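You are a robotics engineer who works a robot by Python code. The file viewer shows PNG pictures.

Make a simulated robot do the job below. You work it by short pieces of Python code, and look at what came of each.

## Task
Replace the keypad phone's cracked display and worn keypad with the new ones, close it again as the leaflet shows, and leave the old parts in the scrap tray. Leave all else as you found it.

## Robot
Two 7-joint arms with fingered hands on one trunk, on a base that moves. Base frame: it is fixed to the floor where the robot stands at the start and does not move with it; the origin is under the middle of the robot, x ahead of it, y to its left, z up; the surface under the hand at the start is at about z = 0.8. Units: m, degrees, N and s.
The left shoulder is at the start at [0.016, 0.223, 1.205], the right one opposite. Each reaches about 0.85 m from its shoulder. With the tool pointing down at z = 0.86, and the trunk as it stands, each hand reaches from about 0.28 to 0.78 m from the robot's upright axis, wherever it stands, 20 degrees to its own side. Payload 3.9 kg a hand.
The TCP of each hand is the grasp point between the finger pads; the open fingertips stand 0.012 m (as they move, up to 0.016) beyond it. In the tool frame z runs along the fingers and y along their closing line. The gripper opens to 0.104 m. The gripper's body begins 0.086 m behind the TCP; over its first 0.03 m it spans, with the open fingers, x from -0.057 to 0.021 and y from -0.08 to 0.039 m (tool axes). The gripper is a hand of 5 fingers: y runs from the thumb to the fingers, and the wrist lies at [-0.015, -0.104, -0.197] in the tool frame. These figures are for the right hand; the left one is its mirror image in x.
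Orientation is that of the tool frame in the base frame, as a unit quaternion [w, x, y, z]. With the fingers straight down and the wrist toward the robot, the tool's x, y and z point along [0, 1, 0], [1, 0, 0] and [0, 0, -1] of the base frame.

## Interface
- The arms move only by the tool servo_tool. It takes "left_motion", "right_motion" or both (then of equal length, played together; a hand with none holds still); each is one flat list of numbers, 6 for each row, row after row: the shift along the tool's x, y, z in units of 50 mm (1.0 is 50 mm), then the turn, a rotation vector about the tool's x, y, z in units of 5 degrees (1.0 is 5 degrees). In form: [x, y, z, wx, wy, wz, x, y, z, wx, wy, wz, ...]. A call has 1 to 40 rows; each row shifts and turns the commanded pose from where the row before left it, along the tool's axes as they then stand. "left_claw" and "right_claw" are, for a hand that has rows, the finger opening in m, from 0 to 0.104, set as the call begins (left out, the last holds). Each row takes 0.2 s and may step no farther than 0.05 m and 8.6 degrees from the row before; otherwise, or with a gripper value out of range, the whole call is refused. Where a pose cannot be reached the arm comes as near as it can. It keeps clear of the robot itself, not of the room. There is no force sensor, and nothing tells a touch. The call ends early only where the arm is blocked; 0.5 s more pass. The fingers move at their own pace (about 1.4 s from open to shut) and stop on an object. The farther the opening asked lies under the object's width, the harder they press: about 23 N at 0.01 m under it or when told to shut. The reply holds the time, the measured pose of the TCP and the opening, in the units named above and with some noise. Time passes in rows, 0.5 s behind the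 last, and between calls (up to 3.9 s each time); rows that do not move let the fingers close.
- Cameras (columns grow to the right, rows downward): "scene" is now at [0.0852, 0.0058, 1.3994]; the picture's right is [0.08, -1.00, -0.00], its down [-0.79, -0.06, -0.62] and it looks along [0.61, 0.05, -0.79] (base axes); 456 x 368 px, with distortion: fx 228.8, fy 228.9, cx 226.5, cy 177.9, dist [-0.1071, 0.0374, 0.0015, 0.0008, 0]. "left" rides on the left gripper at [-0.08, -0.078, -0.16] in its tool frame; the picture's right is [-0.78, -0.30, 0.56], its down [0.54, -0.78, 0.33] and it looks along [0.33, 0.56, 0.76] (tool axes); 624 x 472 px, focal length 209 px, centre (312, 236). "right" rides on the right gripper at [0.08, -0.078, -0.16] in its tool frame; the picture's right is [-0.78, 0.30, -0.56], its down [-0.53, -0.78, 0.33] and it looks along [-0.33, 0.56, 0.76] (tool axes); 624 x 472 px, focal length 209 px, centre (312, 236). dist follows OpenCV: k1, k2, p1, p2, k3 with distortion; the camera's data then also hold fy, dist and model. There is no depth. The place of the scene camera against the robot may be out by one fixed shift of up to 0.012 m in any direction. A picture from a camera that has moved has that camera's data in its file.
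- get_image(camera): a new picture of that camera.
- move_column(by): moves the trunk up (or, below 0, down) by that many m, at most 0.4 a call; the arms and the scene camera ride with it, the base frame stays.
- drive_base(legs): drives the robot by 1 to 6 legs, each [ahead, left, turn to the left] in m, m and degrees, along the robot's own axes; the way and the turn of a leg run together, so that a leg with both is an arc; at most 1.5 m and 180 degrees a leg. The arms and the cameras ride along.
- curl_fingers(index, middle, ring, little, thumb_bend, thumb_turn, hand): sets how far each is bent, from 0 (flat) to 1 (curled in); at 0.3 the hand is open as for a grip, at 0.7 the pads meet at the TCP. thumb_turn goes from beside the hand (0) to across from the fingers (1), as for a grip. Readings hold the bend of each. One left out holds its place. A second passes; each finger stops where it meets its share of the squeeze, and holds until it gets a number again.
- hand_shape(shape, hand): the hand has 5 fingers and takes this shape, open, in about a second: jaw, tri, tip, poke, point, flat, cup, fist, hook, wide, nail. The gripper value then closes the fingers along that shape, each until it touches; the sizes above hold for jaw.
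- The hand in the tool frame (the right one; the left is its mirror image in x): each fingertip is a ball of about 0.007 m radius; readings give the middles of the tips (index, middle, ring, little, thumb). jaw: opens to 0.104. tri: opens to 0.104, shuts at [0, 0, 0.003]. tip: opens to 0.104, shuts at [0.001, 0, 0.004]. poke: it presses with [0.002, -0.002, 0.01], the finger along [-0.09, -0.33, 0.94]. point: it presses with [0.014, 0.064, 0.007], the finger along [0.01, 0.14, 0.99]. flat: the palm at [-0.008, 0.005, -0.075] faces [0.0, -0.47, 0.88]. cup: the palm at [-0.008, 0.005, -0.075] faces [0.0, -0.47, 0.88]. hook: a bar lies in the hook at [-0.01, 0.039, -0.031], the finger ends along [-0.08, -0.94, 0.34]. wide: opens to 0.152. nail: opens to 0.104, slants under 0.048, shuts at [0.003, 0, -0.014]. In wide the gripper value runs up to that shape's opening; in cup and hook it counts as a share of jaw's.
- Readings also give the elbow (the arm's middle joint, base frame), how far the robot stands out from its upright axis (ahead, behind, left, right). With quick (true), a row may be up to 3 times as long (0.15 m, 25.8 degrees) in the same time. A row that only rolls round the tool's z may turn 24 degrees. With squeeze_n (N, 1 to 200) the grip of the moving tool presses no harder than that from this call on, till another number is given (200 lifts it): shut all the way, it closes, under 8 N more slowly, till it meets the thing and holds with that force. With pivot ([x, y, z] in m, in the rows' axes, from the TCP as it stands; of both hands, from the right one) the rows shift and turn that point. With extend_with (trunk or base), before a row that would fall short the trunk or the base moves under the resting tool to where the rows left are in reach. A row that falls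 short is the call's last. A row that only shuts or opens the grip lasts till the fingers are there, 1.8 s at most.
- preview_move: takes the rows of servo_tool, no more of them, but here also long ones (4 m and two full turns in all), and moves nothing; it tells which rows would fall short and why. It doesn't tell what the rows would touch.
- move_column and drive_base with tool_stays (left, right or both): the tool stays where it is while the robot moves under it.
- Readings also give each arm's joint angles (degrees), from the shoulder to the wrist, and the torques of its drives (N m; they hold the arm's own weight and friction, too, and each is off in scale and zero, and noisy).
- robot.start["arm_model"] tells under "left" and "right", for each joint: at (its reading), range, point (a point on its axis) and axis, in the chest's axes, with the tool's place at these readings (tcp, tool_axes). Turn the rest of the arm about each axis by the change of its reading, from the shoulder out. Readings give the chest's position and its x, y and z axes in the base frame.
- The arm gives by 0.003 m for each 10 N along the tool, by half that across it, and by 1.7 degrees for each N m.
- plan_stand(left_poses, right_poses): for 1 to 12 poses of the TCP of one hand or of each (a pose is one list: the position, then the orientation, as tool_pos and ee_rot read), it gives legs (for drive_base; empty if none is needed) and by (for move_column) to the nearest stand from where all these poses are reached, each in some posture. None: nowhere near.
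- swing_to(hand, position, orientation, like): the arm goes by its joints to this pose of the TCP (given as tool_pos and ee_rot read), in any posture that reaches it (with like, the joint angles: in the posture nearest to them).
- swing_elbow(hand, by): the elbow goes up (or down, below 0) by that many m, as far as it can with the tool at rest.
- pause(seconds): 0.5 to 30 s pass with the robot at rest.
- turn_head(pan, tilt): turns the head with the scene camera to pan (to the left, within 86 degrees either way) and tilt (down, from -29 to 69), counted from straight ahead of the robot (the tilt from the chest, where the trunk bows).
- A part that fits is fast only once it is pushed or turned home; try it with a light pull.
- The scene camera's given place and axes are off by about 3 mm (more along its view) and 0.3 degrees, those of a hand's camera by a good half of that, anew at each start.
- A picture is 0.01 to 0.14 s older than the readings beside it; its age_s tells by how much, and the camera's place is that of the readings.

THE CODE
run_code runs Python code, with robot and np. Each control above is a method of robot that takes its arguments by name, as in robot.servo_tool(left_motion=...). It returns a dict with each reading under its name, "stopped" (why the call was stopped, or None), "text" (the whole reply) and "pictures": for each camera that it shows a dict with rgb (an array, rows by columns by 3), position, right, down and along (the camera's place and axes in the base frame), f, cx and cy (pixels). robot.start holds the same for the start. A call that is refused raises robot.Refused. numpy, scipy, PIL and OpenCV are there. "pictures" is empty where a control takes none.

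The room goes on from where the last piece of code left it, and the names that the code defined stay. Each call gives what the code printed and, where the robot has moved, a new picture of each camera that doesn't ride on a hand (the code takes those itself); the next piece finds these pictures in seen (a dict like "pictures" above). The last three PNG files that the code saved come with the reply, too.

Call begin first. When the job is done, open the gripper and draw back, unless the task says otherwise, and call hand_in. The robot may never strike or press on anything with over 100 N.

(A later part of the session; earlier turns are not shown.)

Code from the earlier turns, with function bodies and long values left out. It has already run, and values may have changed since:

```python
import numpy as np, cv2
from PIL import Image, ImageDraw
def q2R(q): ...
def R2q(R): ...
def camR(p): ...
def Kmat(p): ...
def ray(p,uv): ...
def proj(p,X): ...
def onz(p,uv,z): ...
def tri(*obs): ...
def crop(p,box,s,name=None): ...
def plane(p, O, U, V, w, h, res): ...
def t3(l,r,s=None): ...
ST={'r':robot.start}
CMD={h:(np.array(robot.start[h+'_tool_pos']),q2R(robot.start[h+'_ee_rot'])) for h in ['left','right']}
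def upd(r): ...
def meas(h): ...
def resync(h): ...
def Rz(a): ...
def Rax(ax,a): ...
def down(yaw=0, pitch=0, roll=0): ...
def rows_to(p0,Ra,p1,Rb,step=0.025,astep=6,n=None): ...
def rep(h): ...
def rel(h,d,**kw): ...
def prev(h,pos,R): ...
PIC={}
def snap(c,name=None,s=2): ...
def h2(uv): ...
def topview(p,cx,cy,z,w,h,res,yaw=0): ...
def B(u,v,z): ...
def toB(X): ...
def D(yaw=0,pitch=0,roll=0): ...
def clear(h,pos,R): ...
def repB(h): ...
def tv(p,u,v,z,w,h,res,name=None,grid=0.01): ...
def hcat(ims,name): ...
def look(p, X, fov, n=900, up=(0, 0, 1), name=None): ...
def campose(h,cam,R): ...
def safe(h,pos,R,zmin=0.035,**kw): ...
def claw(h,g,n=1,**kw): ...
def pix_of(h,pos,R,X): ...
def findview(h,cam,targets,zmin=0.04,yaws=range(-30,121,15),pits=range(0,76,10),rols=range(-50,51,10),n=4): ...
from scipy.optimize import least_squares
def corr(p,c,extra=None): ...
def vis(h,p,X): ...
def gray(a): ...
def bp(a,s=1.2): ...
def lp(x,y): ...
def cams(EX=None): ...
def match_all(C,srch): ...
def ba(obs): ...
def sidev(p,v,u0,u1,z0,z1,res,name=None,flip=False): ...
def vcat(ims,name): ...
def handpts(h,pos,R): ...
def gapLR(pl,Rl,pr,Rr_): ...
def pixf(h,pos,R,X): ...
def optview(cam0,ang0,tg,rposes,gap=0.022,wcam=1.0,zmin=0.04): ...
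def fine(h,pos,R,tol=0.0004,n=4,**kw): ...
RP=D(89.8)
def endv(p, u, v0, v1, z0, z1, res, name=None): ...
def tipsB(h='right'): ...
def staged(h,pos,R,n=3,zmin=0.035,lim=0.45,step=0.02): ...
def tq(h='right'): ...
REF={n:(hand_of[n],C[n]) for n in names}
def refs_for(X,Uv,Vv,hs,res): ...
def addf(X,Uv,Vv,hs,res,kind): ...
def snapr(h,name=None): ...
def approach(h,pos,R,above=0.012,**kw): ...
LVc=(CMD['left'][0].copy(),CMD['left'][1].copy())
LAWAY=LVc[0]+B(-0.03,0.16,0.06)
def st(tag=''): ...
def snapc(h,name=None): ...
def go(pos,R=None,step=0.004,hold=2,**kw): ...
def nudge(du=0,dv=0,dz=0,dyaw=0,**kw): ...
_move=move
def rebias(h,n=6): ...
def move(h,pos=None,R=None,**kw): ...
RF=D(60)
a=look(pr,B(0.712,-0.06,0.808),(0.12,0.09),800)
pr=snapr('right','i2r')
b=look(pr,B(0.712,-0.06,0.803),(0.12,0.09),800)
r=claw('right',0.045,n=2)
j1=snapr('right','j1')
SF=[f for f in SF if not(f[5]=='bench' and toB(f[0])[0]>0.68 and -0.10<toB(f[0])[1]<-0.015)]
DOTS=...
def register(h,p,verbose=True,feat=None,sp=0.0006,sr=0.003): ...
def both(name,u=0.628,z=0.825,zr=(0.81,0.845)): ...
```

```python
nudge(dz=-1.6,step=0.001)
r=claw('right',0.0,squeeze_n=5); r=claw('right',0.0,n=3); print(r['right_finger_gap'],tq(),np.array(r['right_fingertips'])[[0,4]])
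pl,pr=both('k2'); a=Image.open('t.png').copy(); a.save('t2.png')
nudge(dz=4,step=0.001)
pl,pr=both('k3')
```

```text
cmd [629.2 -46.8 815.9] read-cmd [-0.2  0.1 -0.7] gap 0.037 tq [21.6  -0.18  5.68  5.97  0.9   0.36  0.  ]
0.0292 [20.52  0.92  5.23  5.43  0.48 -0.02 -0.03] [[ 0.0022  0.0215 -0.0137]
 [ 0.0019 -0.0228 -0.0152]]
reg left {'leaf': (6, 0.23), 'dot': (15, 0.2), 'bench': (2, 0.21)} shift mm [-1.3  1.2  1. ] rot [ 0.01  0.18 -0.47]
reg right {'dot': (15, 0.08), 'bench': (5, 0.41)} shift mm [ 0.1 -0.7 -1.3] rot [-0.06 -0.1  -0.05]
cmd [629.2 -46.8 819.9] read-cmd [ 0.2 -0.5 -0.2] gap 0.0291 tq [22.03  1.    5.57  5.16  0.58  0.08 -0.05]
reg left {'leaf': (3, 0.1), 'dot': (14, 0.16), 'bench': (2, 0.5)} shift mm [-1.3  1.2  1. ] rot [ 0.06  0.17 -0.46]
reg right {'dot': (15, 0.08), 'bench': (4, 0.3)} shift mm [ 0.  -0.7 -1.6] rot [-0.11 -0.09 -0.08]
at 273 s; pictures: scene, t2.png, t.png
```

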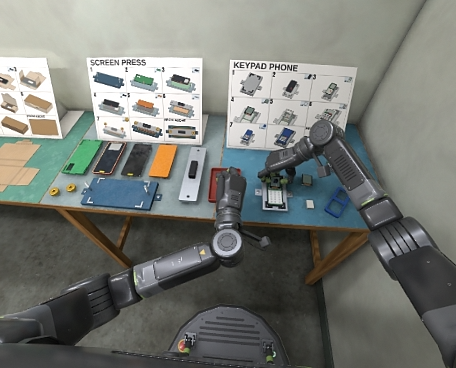

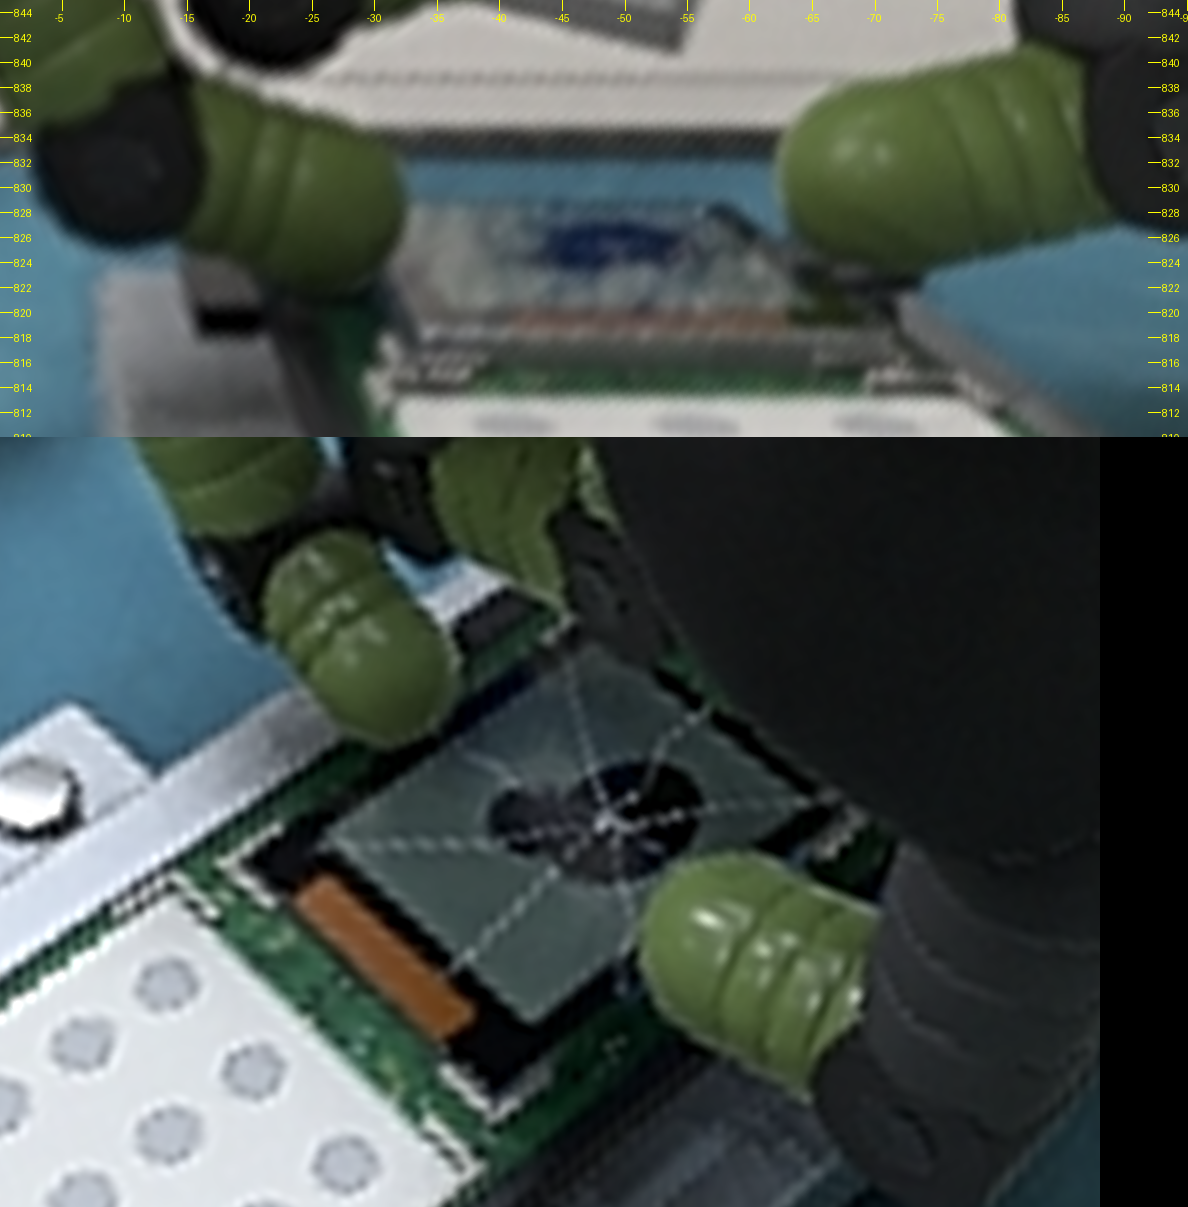

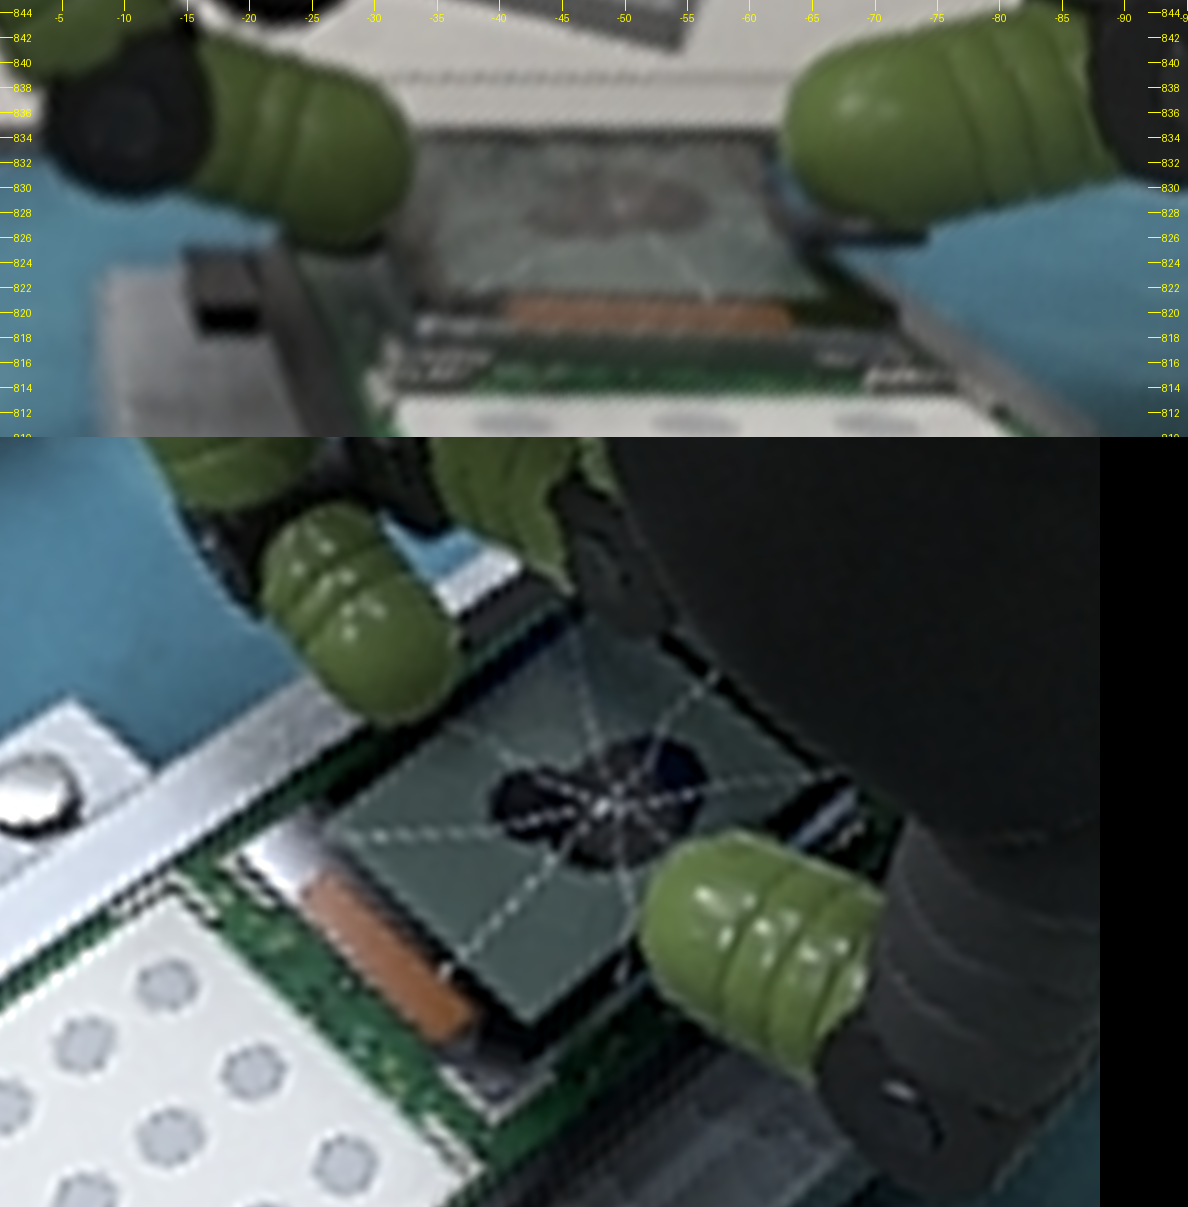

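```python
def endpix(p,u,v,z): return proj(p,B(u,v,z))
def lookpix(p,X,fov,n,xy,up=(0,0,1)):
    o=np.array(p['position']); a=np.array(X)-o; a/=np.linalg.norm(a); r_=np.cross(a,up); r_/=np.linalg.norm(r_); d_=np.cross(a,r_)
    w,h=fov; return proj(p,np.array(X)+r_*(xy[0]*w/n-w/2)+d_*(xy[1]*w/n-h/2))
pl,pr=PIC['k2l'],PIC['k2r']; X0=B(0.628,-0.0468,0.825)
for nm,l,r_ in [('index',(-0.0260,0.8283),(391,683-437)),('thumb',(-0.0698,0.8310),(727,938-437))]:
    X,e=tri((pl,endpix(pl,0.628,*l)),(pr,lookpix(pr,X0,(0.10,0.07),1100,r_))); print(nm,toB(X),e)
nudge(dz=2,step=0.001)
pl,pr=both('k4')
```

```text
index [ 0.627  -0.0261  0.8283] [0.32, 0.32]
thumb [ 0.6269 -0.0693  0.8313] [0.12, 0.12]
cmd [629.2 -46.8 821.9] read-cmd [-0.6 -1.3  0.1] gap 0.0057 tq [21.27  0.47  6.05  5.95  0.88  0.47 -0.04]
reg left {'leaf': (4, 0.12), 'dot': (15, 0.22), 'bench': (2, 0.35)} shift mm [-1.4  1.1  1. ] rot [ 0.06  0.17 -0.47]
reg right {'dot': (15, 0.13), 'bench': (5, 0.41)} shift mm [-0.  -1.5 -1.6] rot [-0.22 -0.24 -0.11]
at 274 s; pictures: scene, t.png
```

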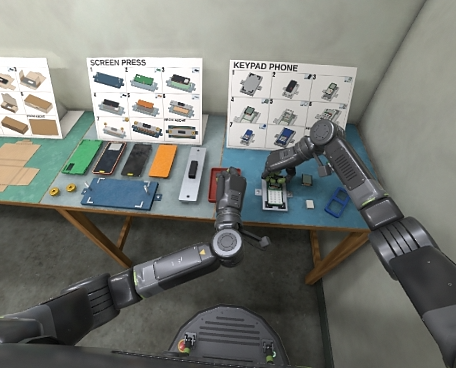

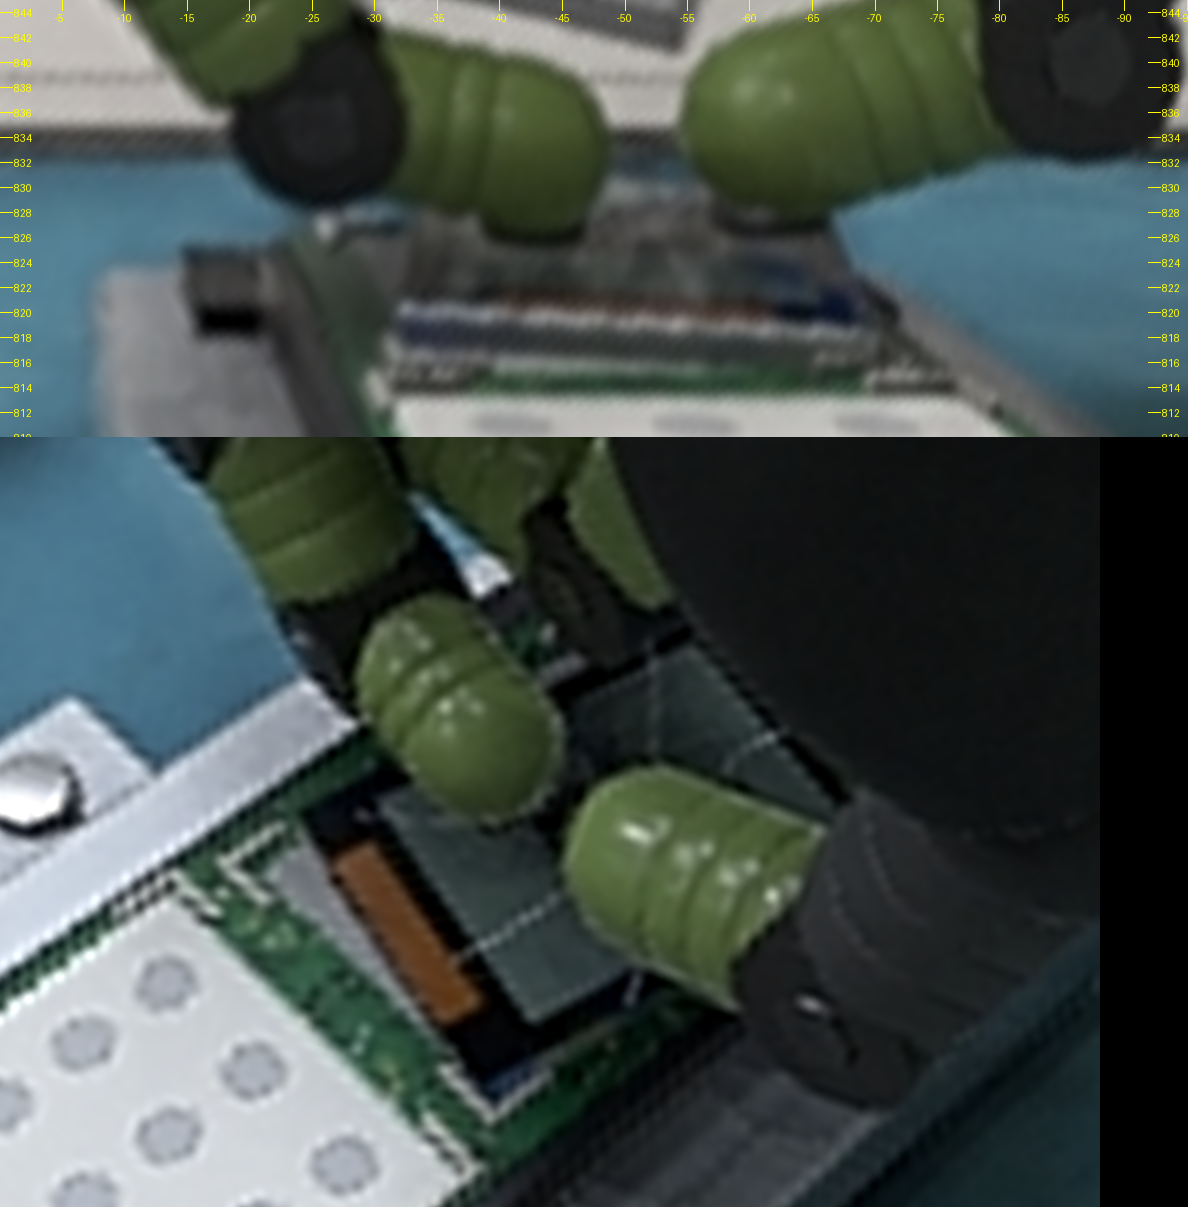

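```python
nudge(dz=10,step=0.003)
r=claw('right',0.042,n=1); r=claw('right',0.042,n=3)
nudge(dz=25,step=0.01)
pl=snapr('left','k5l')
staged('right',B(0.69,-0.125,0.858),D(0,10),3); move('right',hold=2,quiet=True)
j2=snapr('right','j2')
hcat([tv(j2,0.63,-0.0467,0.825,0.07,0.07,0.0001,grid=0.005),endv(pl,0.628,-0.015,-0.085,0.81,0.84,0.00008)],'t.png')
```

```text
cmd [629.2 -46.8 831.9] read-cmd [ 0.7 -0.7 -1.3] gap 0.0003 tq [21.15  0.31  5.75  5.56  0.88  0.4  -0.02]
cmd [629.2 -46.8 856.9] read-cmd [-0.6 -0.7 -1.9] gap 0.0421 tq [22.19  0.59  6.02  5.22  0.91  0.45 -0.09]
reg left {'leaf': (8, 0.08), 'dot': (15, 0.2), 'bench': (2, 0.22)} shift mm [-1.3  1.1  0.9] rot [ 0.06  0.17 -0.49]
right t 284.7 pos [ 0.6619 -0.2317  0.8572] err mm [-0.1 -0.3 -0.8] rot err [-0.   0.1 -0.1] gap 0.0421 stopped None
right B [ 0.69   -0.1253  0.8572] elbow [ 0.285  -0.2417  0.9361] j [30.5, 16.4, -21.7, 90.8, 8.4, -68.4, 22.8] out [0.653, 0.356, 0.352, 0.379]
reg right {'leaf': (9, 0.23), 'dot': (15, 0.02), 'bench': (3, 0.24)} shift mm [ 0.6 -0.2 -1.9] rot [-0.15  0.14  0.05]
at 285 s; pictures: scene, t.png
```

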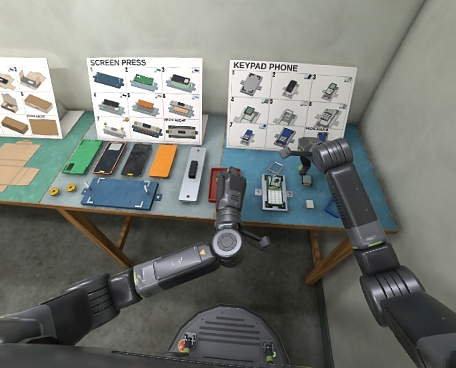

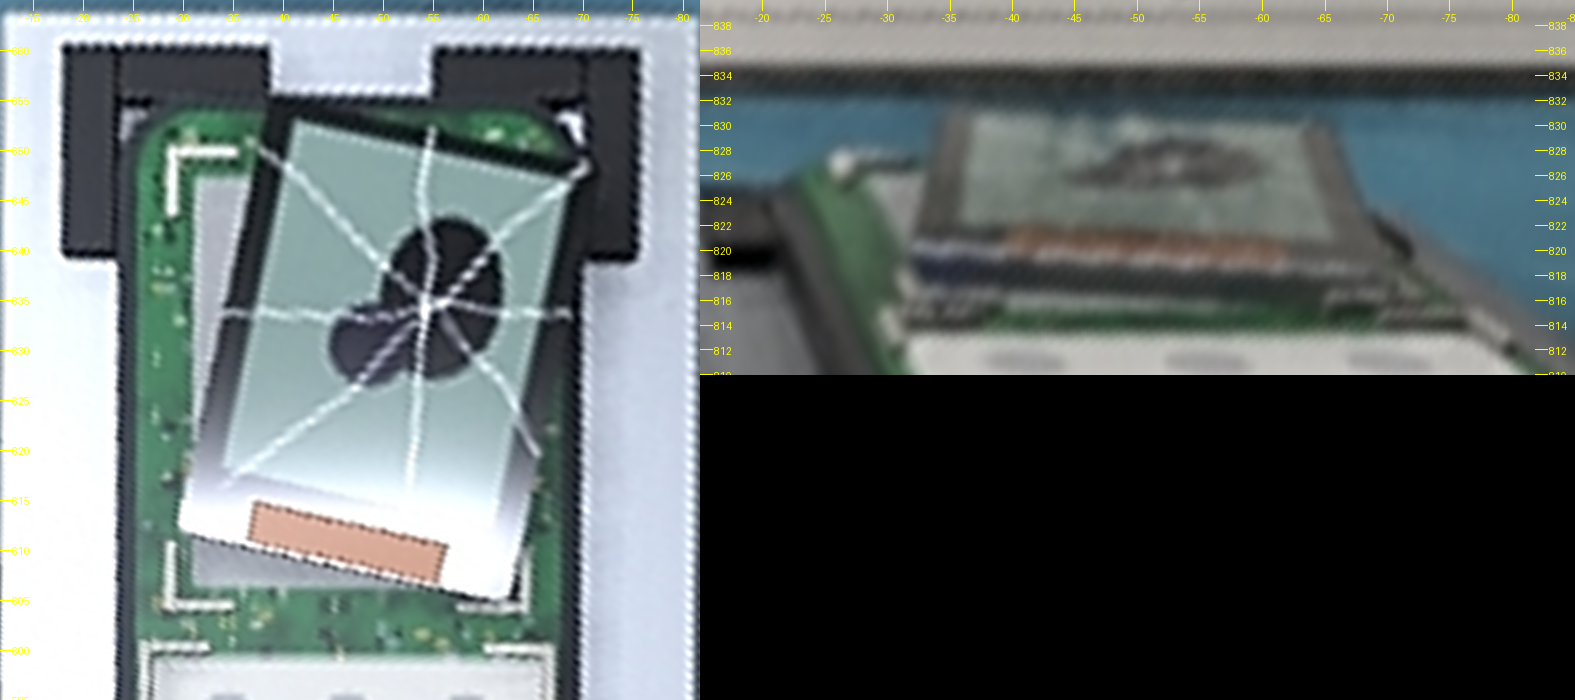

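```python
RD=D(78,1.0)
claw('right',0.036,n=3)
staged('right',B(0.65,-0.09,0.875),D(45),2)
staged('right',B(0.6315,-0.0498,0.86),RD,2)
go(B(0.6315,-0.0498,0.828),RD,step=0.008)
go(B(0.6315,-0.0498,0.8162),RD,step=0.002)
both('k6')
```

```text
right t 289.4 pos [ 0.6272 -0.1896  0.8741] err mm [-0.7  1.  -0.9] rot err [ 0.1 -0.2  0.3] gap 0.037 stopped None
right B [ 0.6491 -0.0892  0.8741] elbow [ 0.3158 -0.2835  0.977 ] j [40.2, 24.2, -27.6, 85.6, 50.5, -75.7, -20.0] out [0.612, 0.356, 0.352, 0.425]
right t 292.1 pos [ 0.6154 -0.1476  0.8579] err mm [-0.5  0.4 -2.1] rot err [ 0.1 -0.2  0. ] gap 0.037 stopped None
right B [ 0.6309 -0.0495  0.8579] elbow [ 0.3438 -0.2626  0.9927] j [45.8, 20.6, -31.9, 73.0, 68.1, -81.7, -53.9] out [0.599, 0.356, 0.352, 0.405]
cmd [631.5 -49.8 828. ] read-cmd [ 0.6  1.  -0.4] gap 0.037 tq [20.72  1.02  5.91  6.4   0.86  0.59  0.  ]
cmd [631.5 -49.8 816.2] read-cmd [ 0.4  0.2 -1.3] gap 0.037 tq [20.12  1.3   5.76  6.21  0.83  0.57 -0.03]
reg left {'leaf': (5, 0.18), 'dot': (15, 0.19), 'bench': (2, 0.38)} shift mm [-1.2  0.8  1. ] rot [ 0.04  0.15 -0.41]
reg right {'dot': (15, 0.1), 'bench': (5, 0.36)} shift mm [ 0.6 -0.9 -2.5] rot [-0.2   0.12  0.  ]
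at 295 s; pictures: scene, t.png
```

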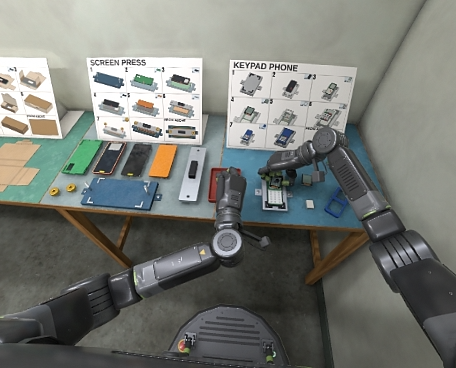

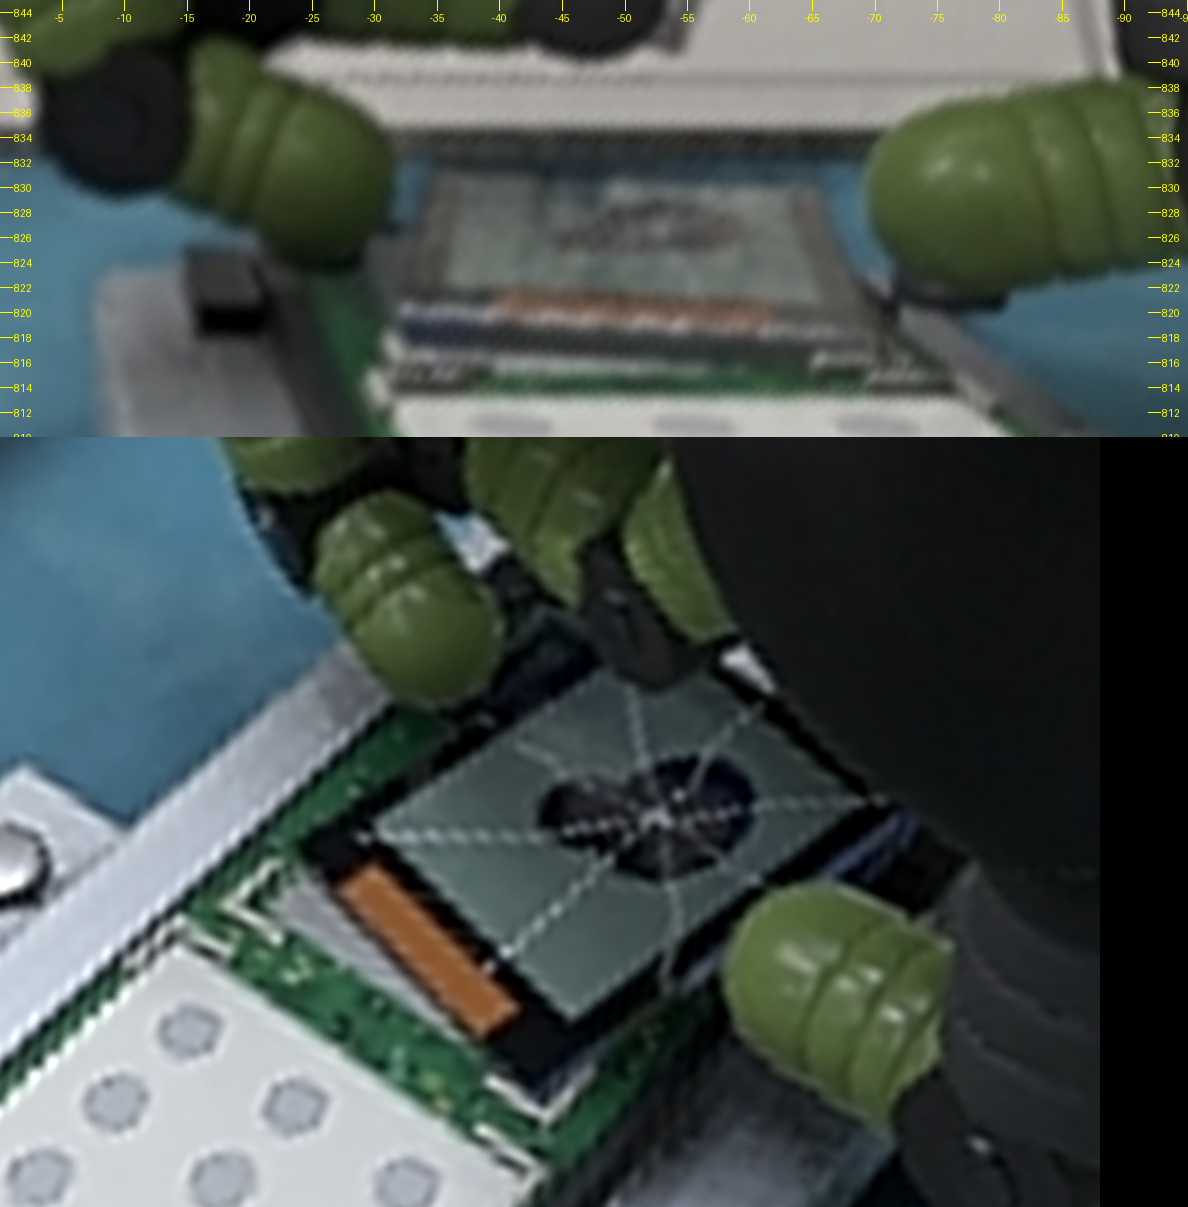

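```python
r=claw('right',0.0,squeeze_n=5); r=claw('right',0.0,n=3); print(r['right_finger_gap'],tq(),np.array(r['right_fingertips'])[[0,4]])
pl=snapr('left','k7l'); a=endv(pl,0.628,-0.005,-0.095,0.812,0.842,0.00008)
nudge(dz=3,step=0.001)
pl,pr=both('k8',zr=(0.812,0.842)); vcat([a,Image.open('t.png').copy()],'t.png')
```

```text
0.0287 [19.48  1.02  4.88  5.72  0.62  0.3  -0.01] [[ 0.0014  0.0219 -0.0131]
 [ 0.0025 -0.023  -0.0154]]
reg left {'leaf': (5, 0.22), 'dot': (15, 0.22), 'bench': (2, 0.41)} shift mm [-1.5  1.   1.1] rot [ 0.05  0.15 -0.41]
cmd [631.5 -49.8 819.2] read-cmd [-0.4 -0.4 -0.4] gap 0.0281 tq [20.81  0.38  5.93  5.95  0.82  0.63 -0.04]
reg left {'leaf': (4, 0.1), 'dot': (14, 0.14), 'bench': (2, 0.36)} shift mm [-1.3  0.8  1.1] rot [ 0.02  0.16 -0.41]
reg right {'dot': (15, 0.11), 'bench': (5, 0.31)} shift mm [-0.2 -0.7 -2.5] rot [-0.24  0.04  0.01]
at 299 s; pictures: scene, t.png
```

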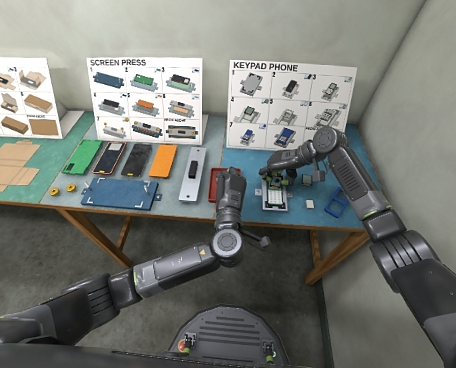

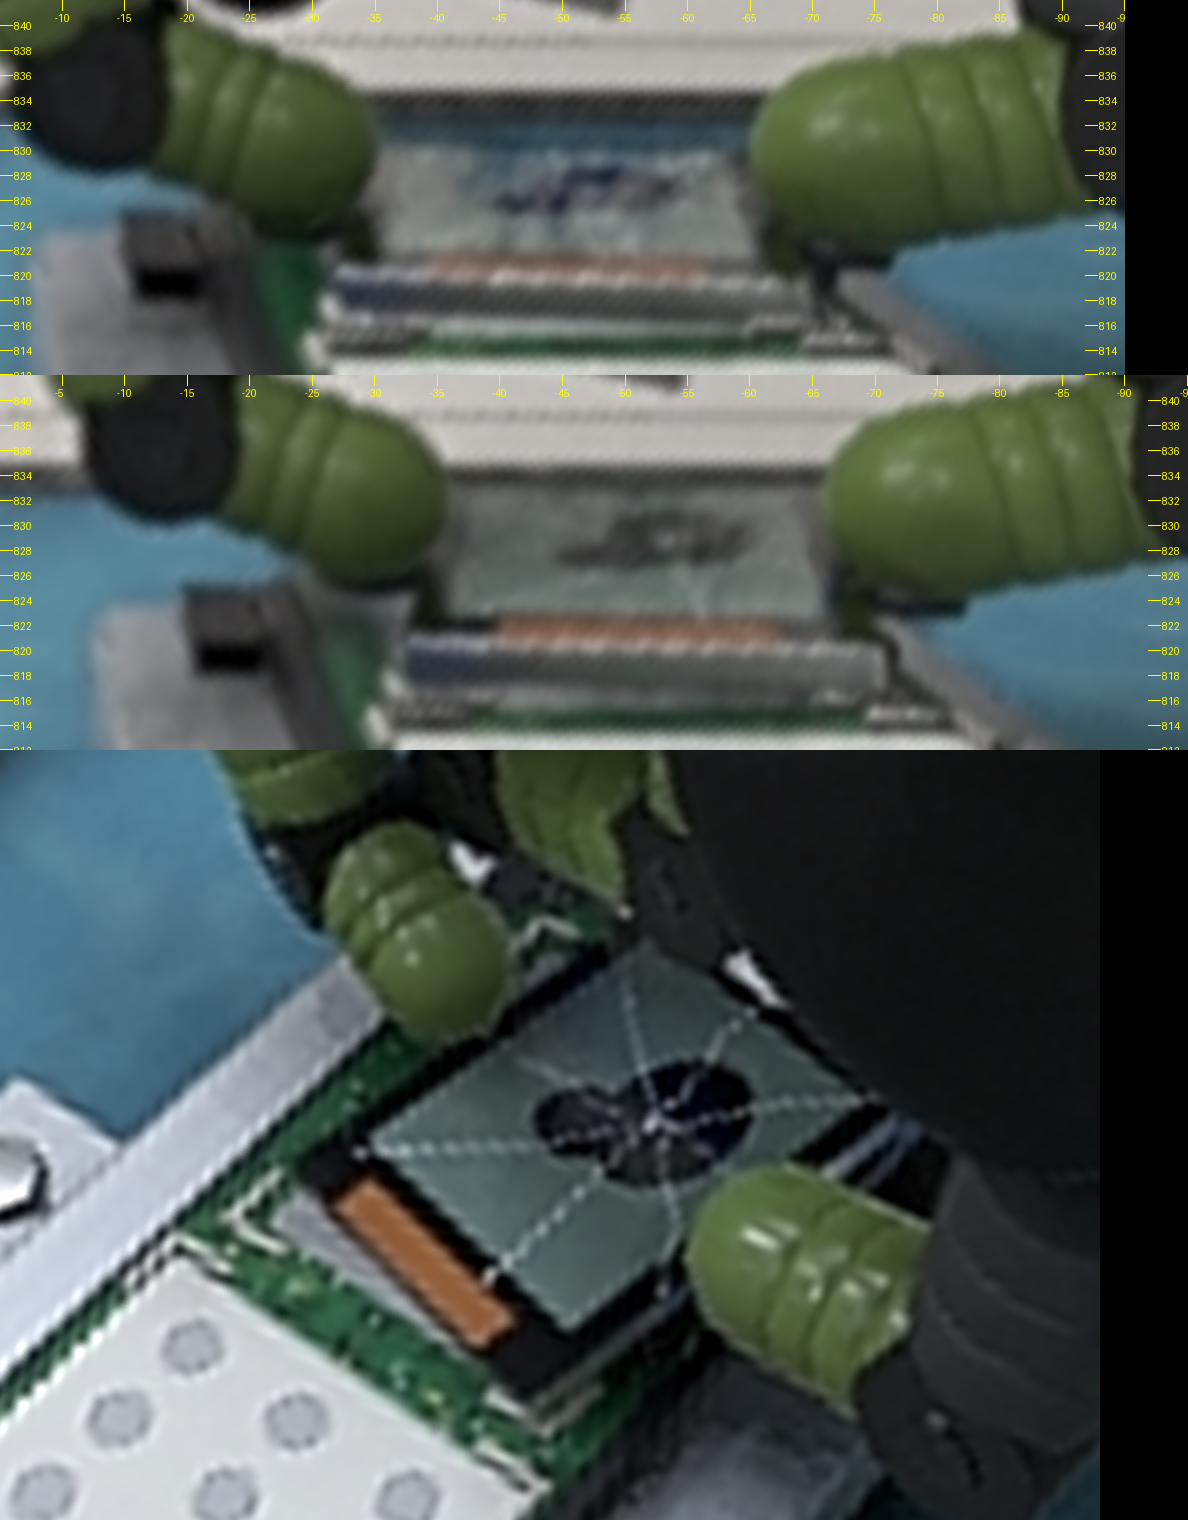

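```python
ims=[]
for dz in (2,3,5):
    nudge(dz=dz,step=0.001)
    pl=snapr('left'); z0=CMD['right'][0][2]-0.004; ims.append(endv(pl,0.628,-0.015,-0.09,z0,z0+0.022,0.00008))
    if ST['r']['right_finger_gap']<0.02: break
upd(robot.pause(seconds=3)); pl=snapr('left','k9l'); ims.append(endv(pl,0.628,-0.015,-0.09,z0,z0+0.022,0.00008)); print(ST['r']['right_finger_gap'])
pr=snapr('right','k9r')
vcat(ims,'t.png')
```

```text
cmd [631.5 -49.8 821.2] read-cmd [ 0.5  0.  -1. ] gap 0.0281 tq [20.23  0.95  6.03  5.91  0.87  0.61 -0.03]
reg left {'leaf': (4, 0.18), 'dot': (14, 0.14), 'bench': (2, 0.43)} shift mm [-1.3  0.9  1. ] rot [ 0.02  0.15 -0.44]
cmd [631.5 -49.8 824.2] read-cmd [-0.6  0.3 -1.4] gap 0.0279 tq [20.86  0.2   5.89  6.54  0.84  0.63 -0.03]
reg left {'leaf': (3, 0.06), 'dot': (14, 0.18), 'bench': (2, 0.43)} shift mm [-1.4  1.   1.1] rot [ 0.05  0.18 -0.43]
cmd [631.5 -49.8 829.2] read-cmd [ 1.7 -0.3 -0.4] gap 0.0279 tq [21.    0.23  6.01  6.01  0.8   0.68 -0.01]
reg left {'leaf': (3, 0.1), 'dot': (15, 0.19), 'bench': (2, 0.36)} shift mm [-1.3  1.   1. ] rot [ 0.05  0.16 -0.46]
reg left {'leaf': (3, 0.12), 'dot': (15, 0.21), 'bench': (2, 0.38)} shift mm [-1.4  1.   1. ] rot [ 0.05  0.16 -0.44]
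0.0279
reg right {'dot': (15, 0.09), 'bench': (5, 0.14)} shift mm [ 0.4 -0.4 -2.3] rot [-0.18  0.12  0.02]
at 305 s; pictures: scene, t.png
```

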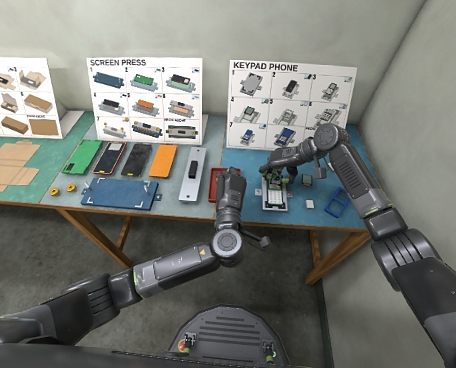

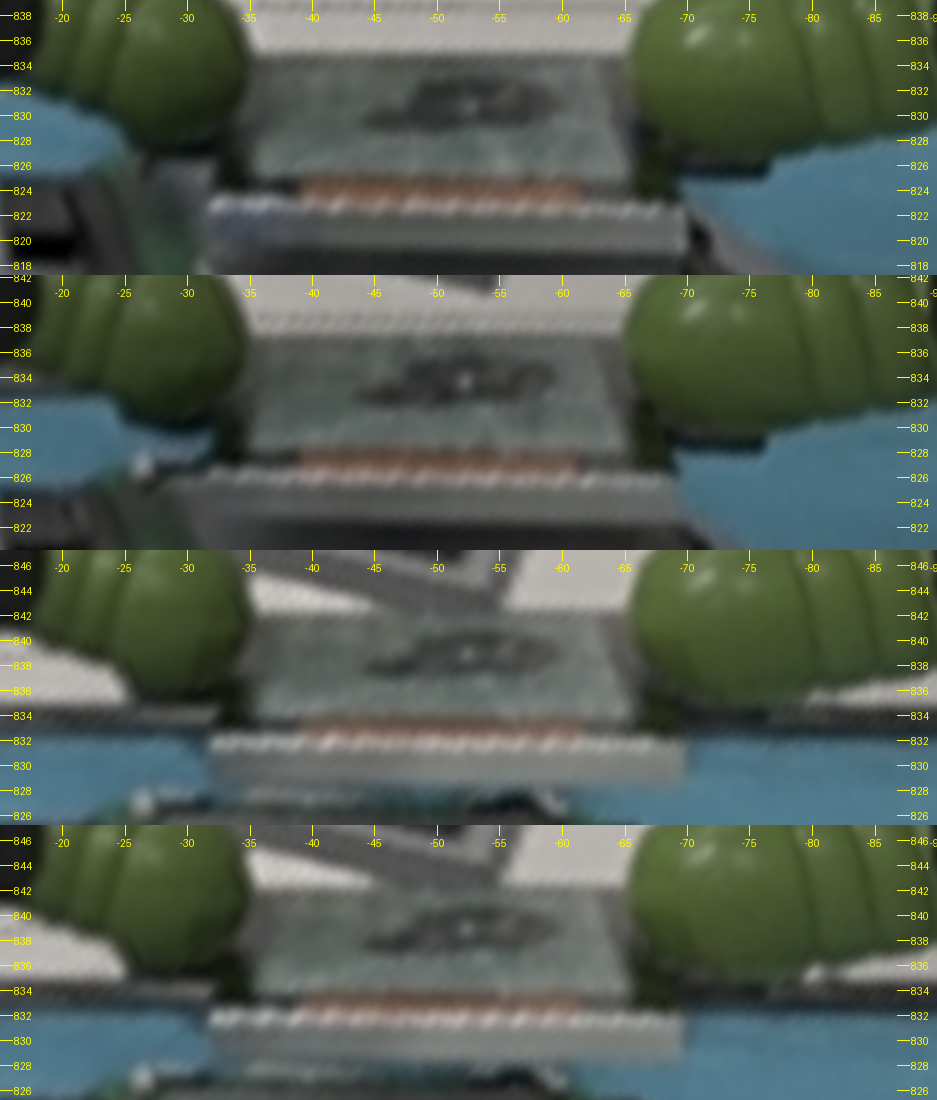

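```python
nudge(dz=20,step=0.005)
def left_away():
    rel('left',[0,0,0.02],quiet=True); safe('left',LAWAY,LVc[1],quiet=True)
def left_back():
    safe('left',LVc[0]+[0,0,0.02],LVc[1],quiet=True); move('left',*LVc,quiet=True,hold=2)
LVc=(CMD['left'][0].copy(),CMD['left'][1].copy())
left_away()
RT=D(58,1,4)
go(B(0.648,0.112,0.85),RT,step=0.01,astep=3,hold=0)
go(B(0.648,0.112,0.812),RT,step=0.006)
pr=snapc('right'); crop(pr,(170,150,420,380),4,'t.png')
```

```text
cmd [631.5 -49.8 849.2] read-cmd [ 0.5  0.2 -1.1] gap 0.0279 tq [20.07  0.69  5.66  6.5   0.74  0.72  0.02]
cmd [648. 112. 850.] read-cmd [-0.  -0.1 -1.4] gap 0.0279 tq [21.25 -2.    5.12  7.09  0.54  0.97 -0.04]
cmd [648. 112. 812.] read-cmd [ 0.7 -0.1 -2.2] gap 0.0279 tq [21.08 -1.96  4.4   7.65  0.49  0.98 -0.03]
at 316 s; pictures: scene, t.png
```

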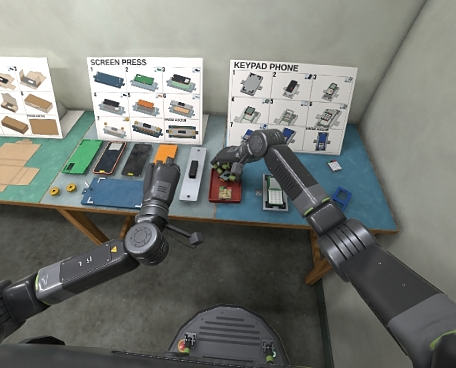

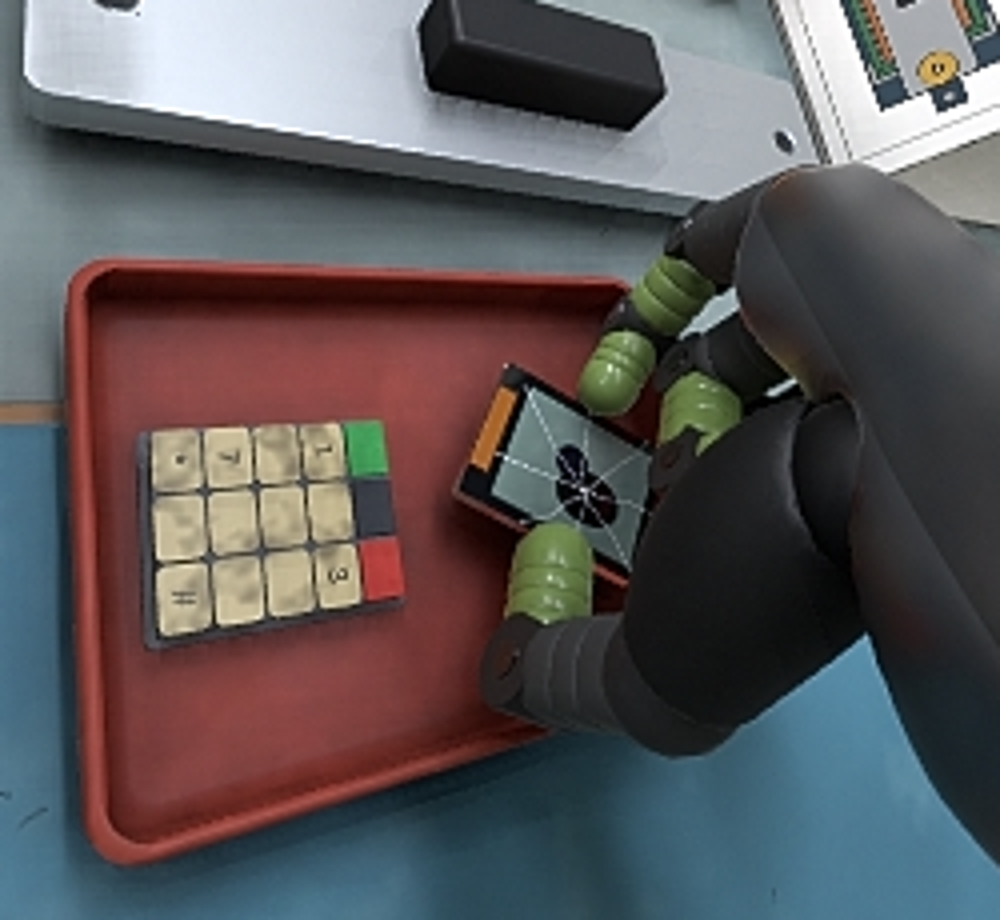

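```python
nudge(du=-2,dz=-6,step=0.003)
nudge(dz=-4,step=0.002)
r=claw('right',0.034,n=1); r=claw('right',0.034,n=2); print(r['right_finger_gap'],tq())
nudge(dz=10,step=0.003,hold=0); nudge(dz=55,step=0.012)
pr=snapc('right'); a=crop(pr,(170,150,420,380),2.8)
staged('right',B(0.64,-0.03,0.875),D(45),1)
staged('right',B(0.69,-0.125,0.858),D(0,10),3); move('right',hold=2,quiet=True)
j3=snapr('right','j3')
staged('right',B(0.715,-0.19,0.858),D(20,10),2); move('right',hold=2,quiet=True)
j4=snapr('right','j4')
hcat([a,tv(j3,0.628,-0.0467,0.822,0.05,0.06,0.00008,grid=0.005)],'t.png')
hcat([tv(p_,0.655,-0.156,0.8115,0.05,0.06,0.0001,grid=0.005) for p_ in (j4,j3,PIC['d6r'])],'t2.png')
```

```text
cmd [646. 112. 806.] read-cmd [ 0.2  1.1 -1.3] gap 0.0279 tq [21.07 -2.7   4.51  7.09  0.51  0.89 -0.06]
cmd [646. 112. 802.] read-cmd [ 0.7  0.9 -1.1] gap 0.0279 tq [21.14 -2.26  4.44  7.31  0.51  0.9   0.03]
0.0336 [20.89 -1.93  4.24  6.98  0.44  0.87 -0.03]
cmd [646. 112. 812.] read-cmd [ 0.4  1.  -1.7] gap 0.0331 tq [21.47 -2.37  4.33  6.54  0.56  1.02 -0.03]
cmd [646. 112. 867.] read-cmd [ 1.1  0.5 -0.8] gap 0.033 tq [21.12 -2.42  4.89  6.49  0.47  1.04 -0.07]
right t 325.4 pos [ 0.6275 -0.1292  0.8751] err mm [0.1 0.5 0.1] rot err [-0.2  0.1 -0.1] gap 0.033 stopped None
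right B [ 0.64   -0.0294  0.8751] elbow [ 0.327  -0.2512  0.972 ] j [40.8, 18.9, -31.6, 87.6, 44.5, -76.3, -12.9] out [0.603, 0.356, 0.512, 0.394]
right t 328.5 pos [ 0.6623 -0.2308  0.8579] err mm [ 0.3  0.6 -0.1] rot err [ 0.   0.2 -0.4] gap 0.033 stopped None
right B [ 0.6903 -0.1244  0.8579] elbow [ 0.2856 -0.2476  0.9395] j [31.1, 17.9, -23.4, 90.9, 9.3, -68.4, 24.7] out [0.65, 0.356, 0.512, 0.387]
reg right {'leaf': (9, 0.29), 'dot': (15, 0.03), 'bench': (3, 0.14)} shift mm [ 0.3  0.1 -1.2] rot [-0.3   0.2   0.07]
right t 331.3 pos [ 0.6751 -0.2999  0.8579] err mm [-1.4 -0.4 -0.1] rot err [-0.3  0.   0.1] gap 0.033 stopped None
right B [ 0.7137 -0.1906  0.8579] elbow [ 0.2991 -0.3095  0.9813] j [36.9, 28.9, -22.4, 78.4, 42.4, -57.1, -7.5] out [0.671, 0.356, 0.511, 0.448]
reg right {'leaf': (12, 0.12), 'bench': (6, 0.29)} shift mm [-0.8 -0.3 -1. ] rot [-0.09  0.17 -0.25]
at 332 s; pictures: scene, t.png, t2.png
```

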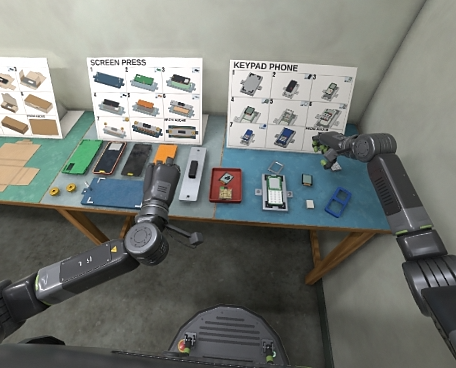

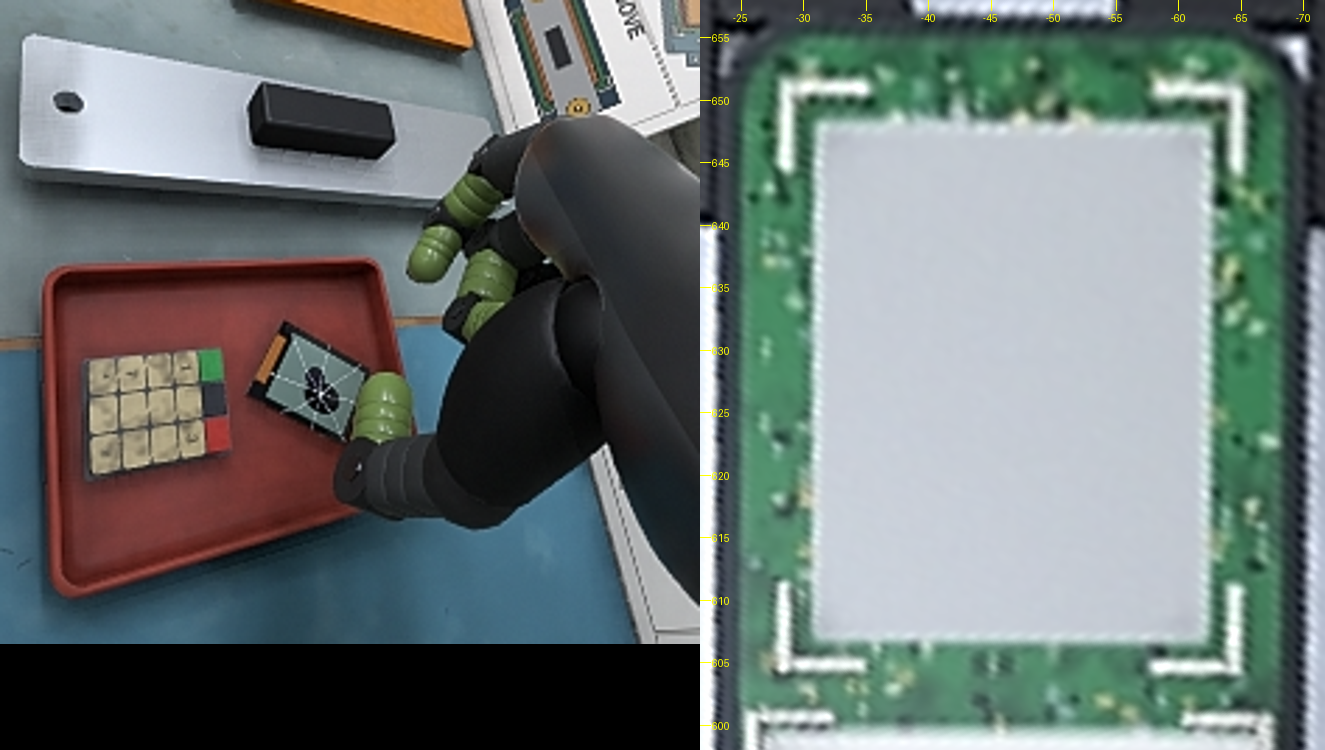

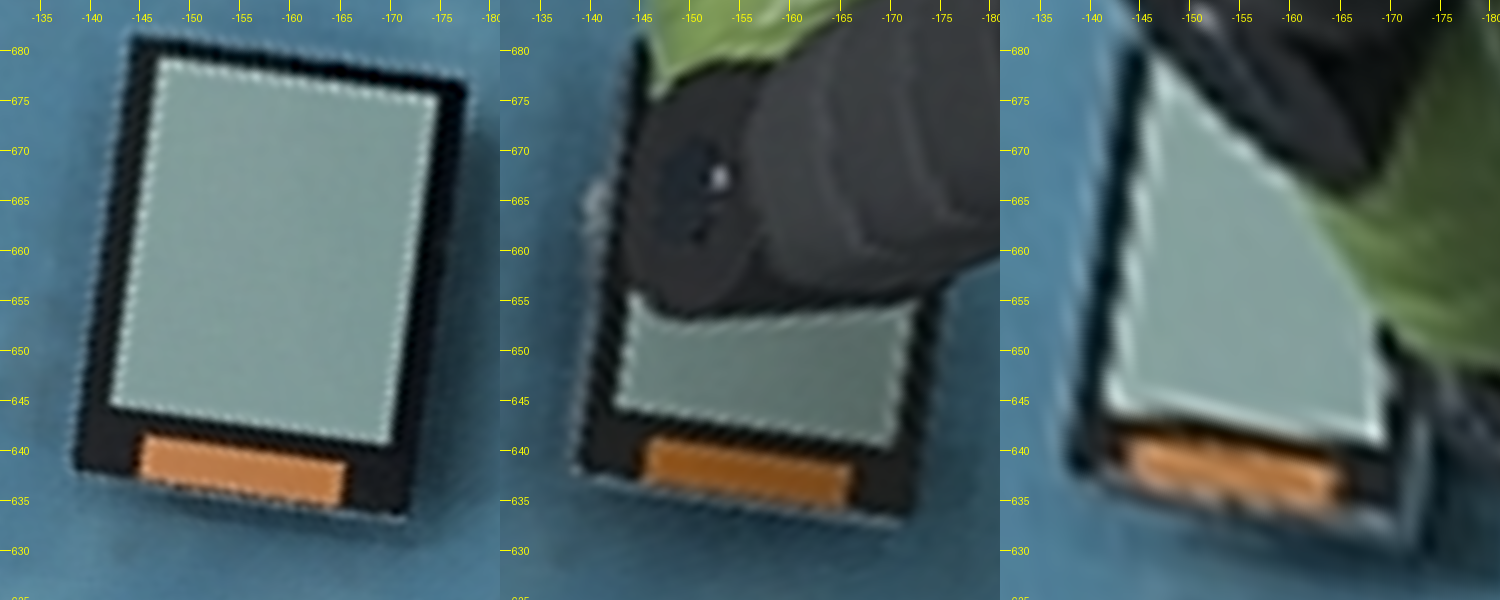

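```python
REF['j3']=('right',j3); REF['j4']=('right',j4)
RN=D(82.5,1.0,4.2); PN=B(0.6576+0.0017,-0.158+0.0003,0.803)
tgN=[B(0.64,-0.12,0.81),B(0.635,-0.21,0.81),B(0.67,-0.2,0.84),B(0.68,-0.12,0.84)]
LN=optview(np.array([0.48,-0.12,0.85]),(-30,45,40),tgN,[(PN,RN),(PN+[0,0,0.05],RN)],zmin=0.045)
print(prev('left',*LN).split('\n')[0])
claw('right',0.040,n=1)
staged('right',PN+[0,0,0.06],RN,3)
```

```text
cam [ 0.486  -0.1191  0.873 ] ang [-28.4712  47.8802  39.3327] tcp [ 0.6575 -0.0263  0.8819] gap 0.022001435665110095 [(array([471., 235.]), np.float64(0.133)), (array([612.,  77.]), np.float64(0.097)), (array([495., 101.]), np.float64(0.138)), (array([417., 206.]), np.float64(0.174))] {'bench': 0.045, 'leaf': 0.129, 'wall': 0.281}
every row is in reach
elbow 0.458 -> 0.403
right t 337.1 pos [ 0.6262 -0.258   0.8625] err mm [-0.3  0.9 -0.5] rot err [ 0.2 -0.1 -0.2] gap 0.0395 stopped None
right B [ 0.6589 -0.1569  0.8625] elbow [ 0.3703 -0.2591  1.029 ] j [53.3, 19.7, -18.2, 49.8, 65.2, -94.9, -75.9] out [0.632, 0.355, 0.511, 0.396]
at 337 s; pictures: scene
```

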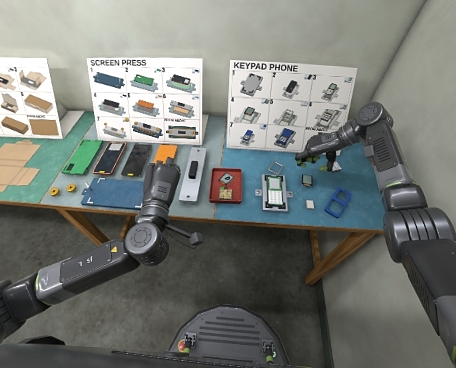

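```python
safe('left',LN[0]+[0,0,0.025],LN[1],quiet=True); safe('left',*LN,quiet=True,hold=2)
go(PN+[0,0,0.02],RN,step=0.008)
go(PN+[0,0,0.003],RN,step=0.003)
def both2(name,X,du=0.045,zr=(-0.012,0.022)):
    pl=snapr('left',name+'l'); b=endv(pl,X[0],X[1]+du,X[1]-du,X[2]+zr[0],X[2]+zr[1],0.00008)
    pr=snapr('right',name+'r')
    vcat([b,look(pr,B(*X),(0.10,0.07),1000)],'t.png'); return pl,pr
both2('m1',(0.6576,-0.158,0.811))
```

```text
cmd [ 659.3 -157.7  823. ] read-cmd [ 0.2  0.7 -0.5] gap 0.0395 tq [21.98  1.28  3.65  6.43  0.92  0.06  0.02]
cmd [ 659.3 -157.7  806. ] read-cmd [ 0.2  0.8 -0.1] gap 0.0395 tq [23.09  1.37  3.39  6.56  0.93  0.06  0.04]
reg left {'leaf': (6, 0.22), 'dot': (15, 0.12)} shift mm [-1.   0.5  2.5] rot [-0.05  0.22 -0.27]
reg right {'leaf': (2, 0.24), 'dot': (15, 0.08), 'bench': (7, 0.15)} shift mm [-0.5 -0.7 -1. ] rot [-0.15  0.19  0.22]
at 345 s; pictures: scene, t.png
```

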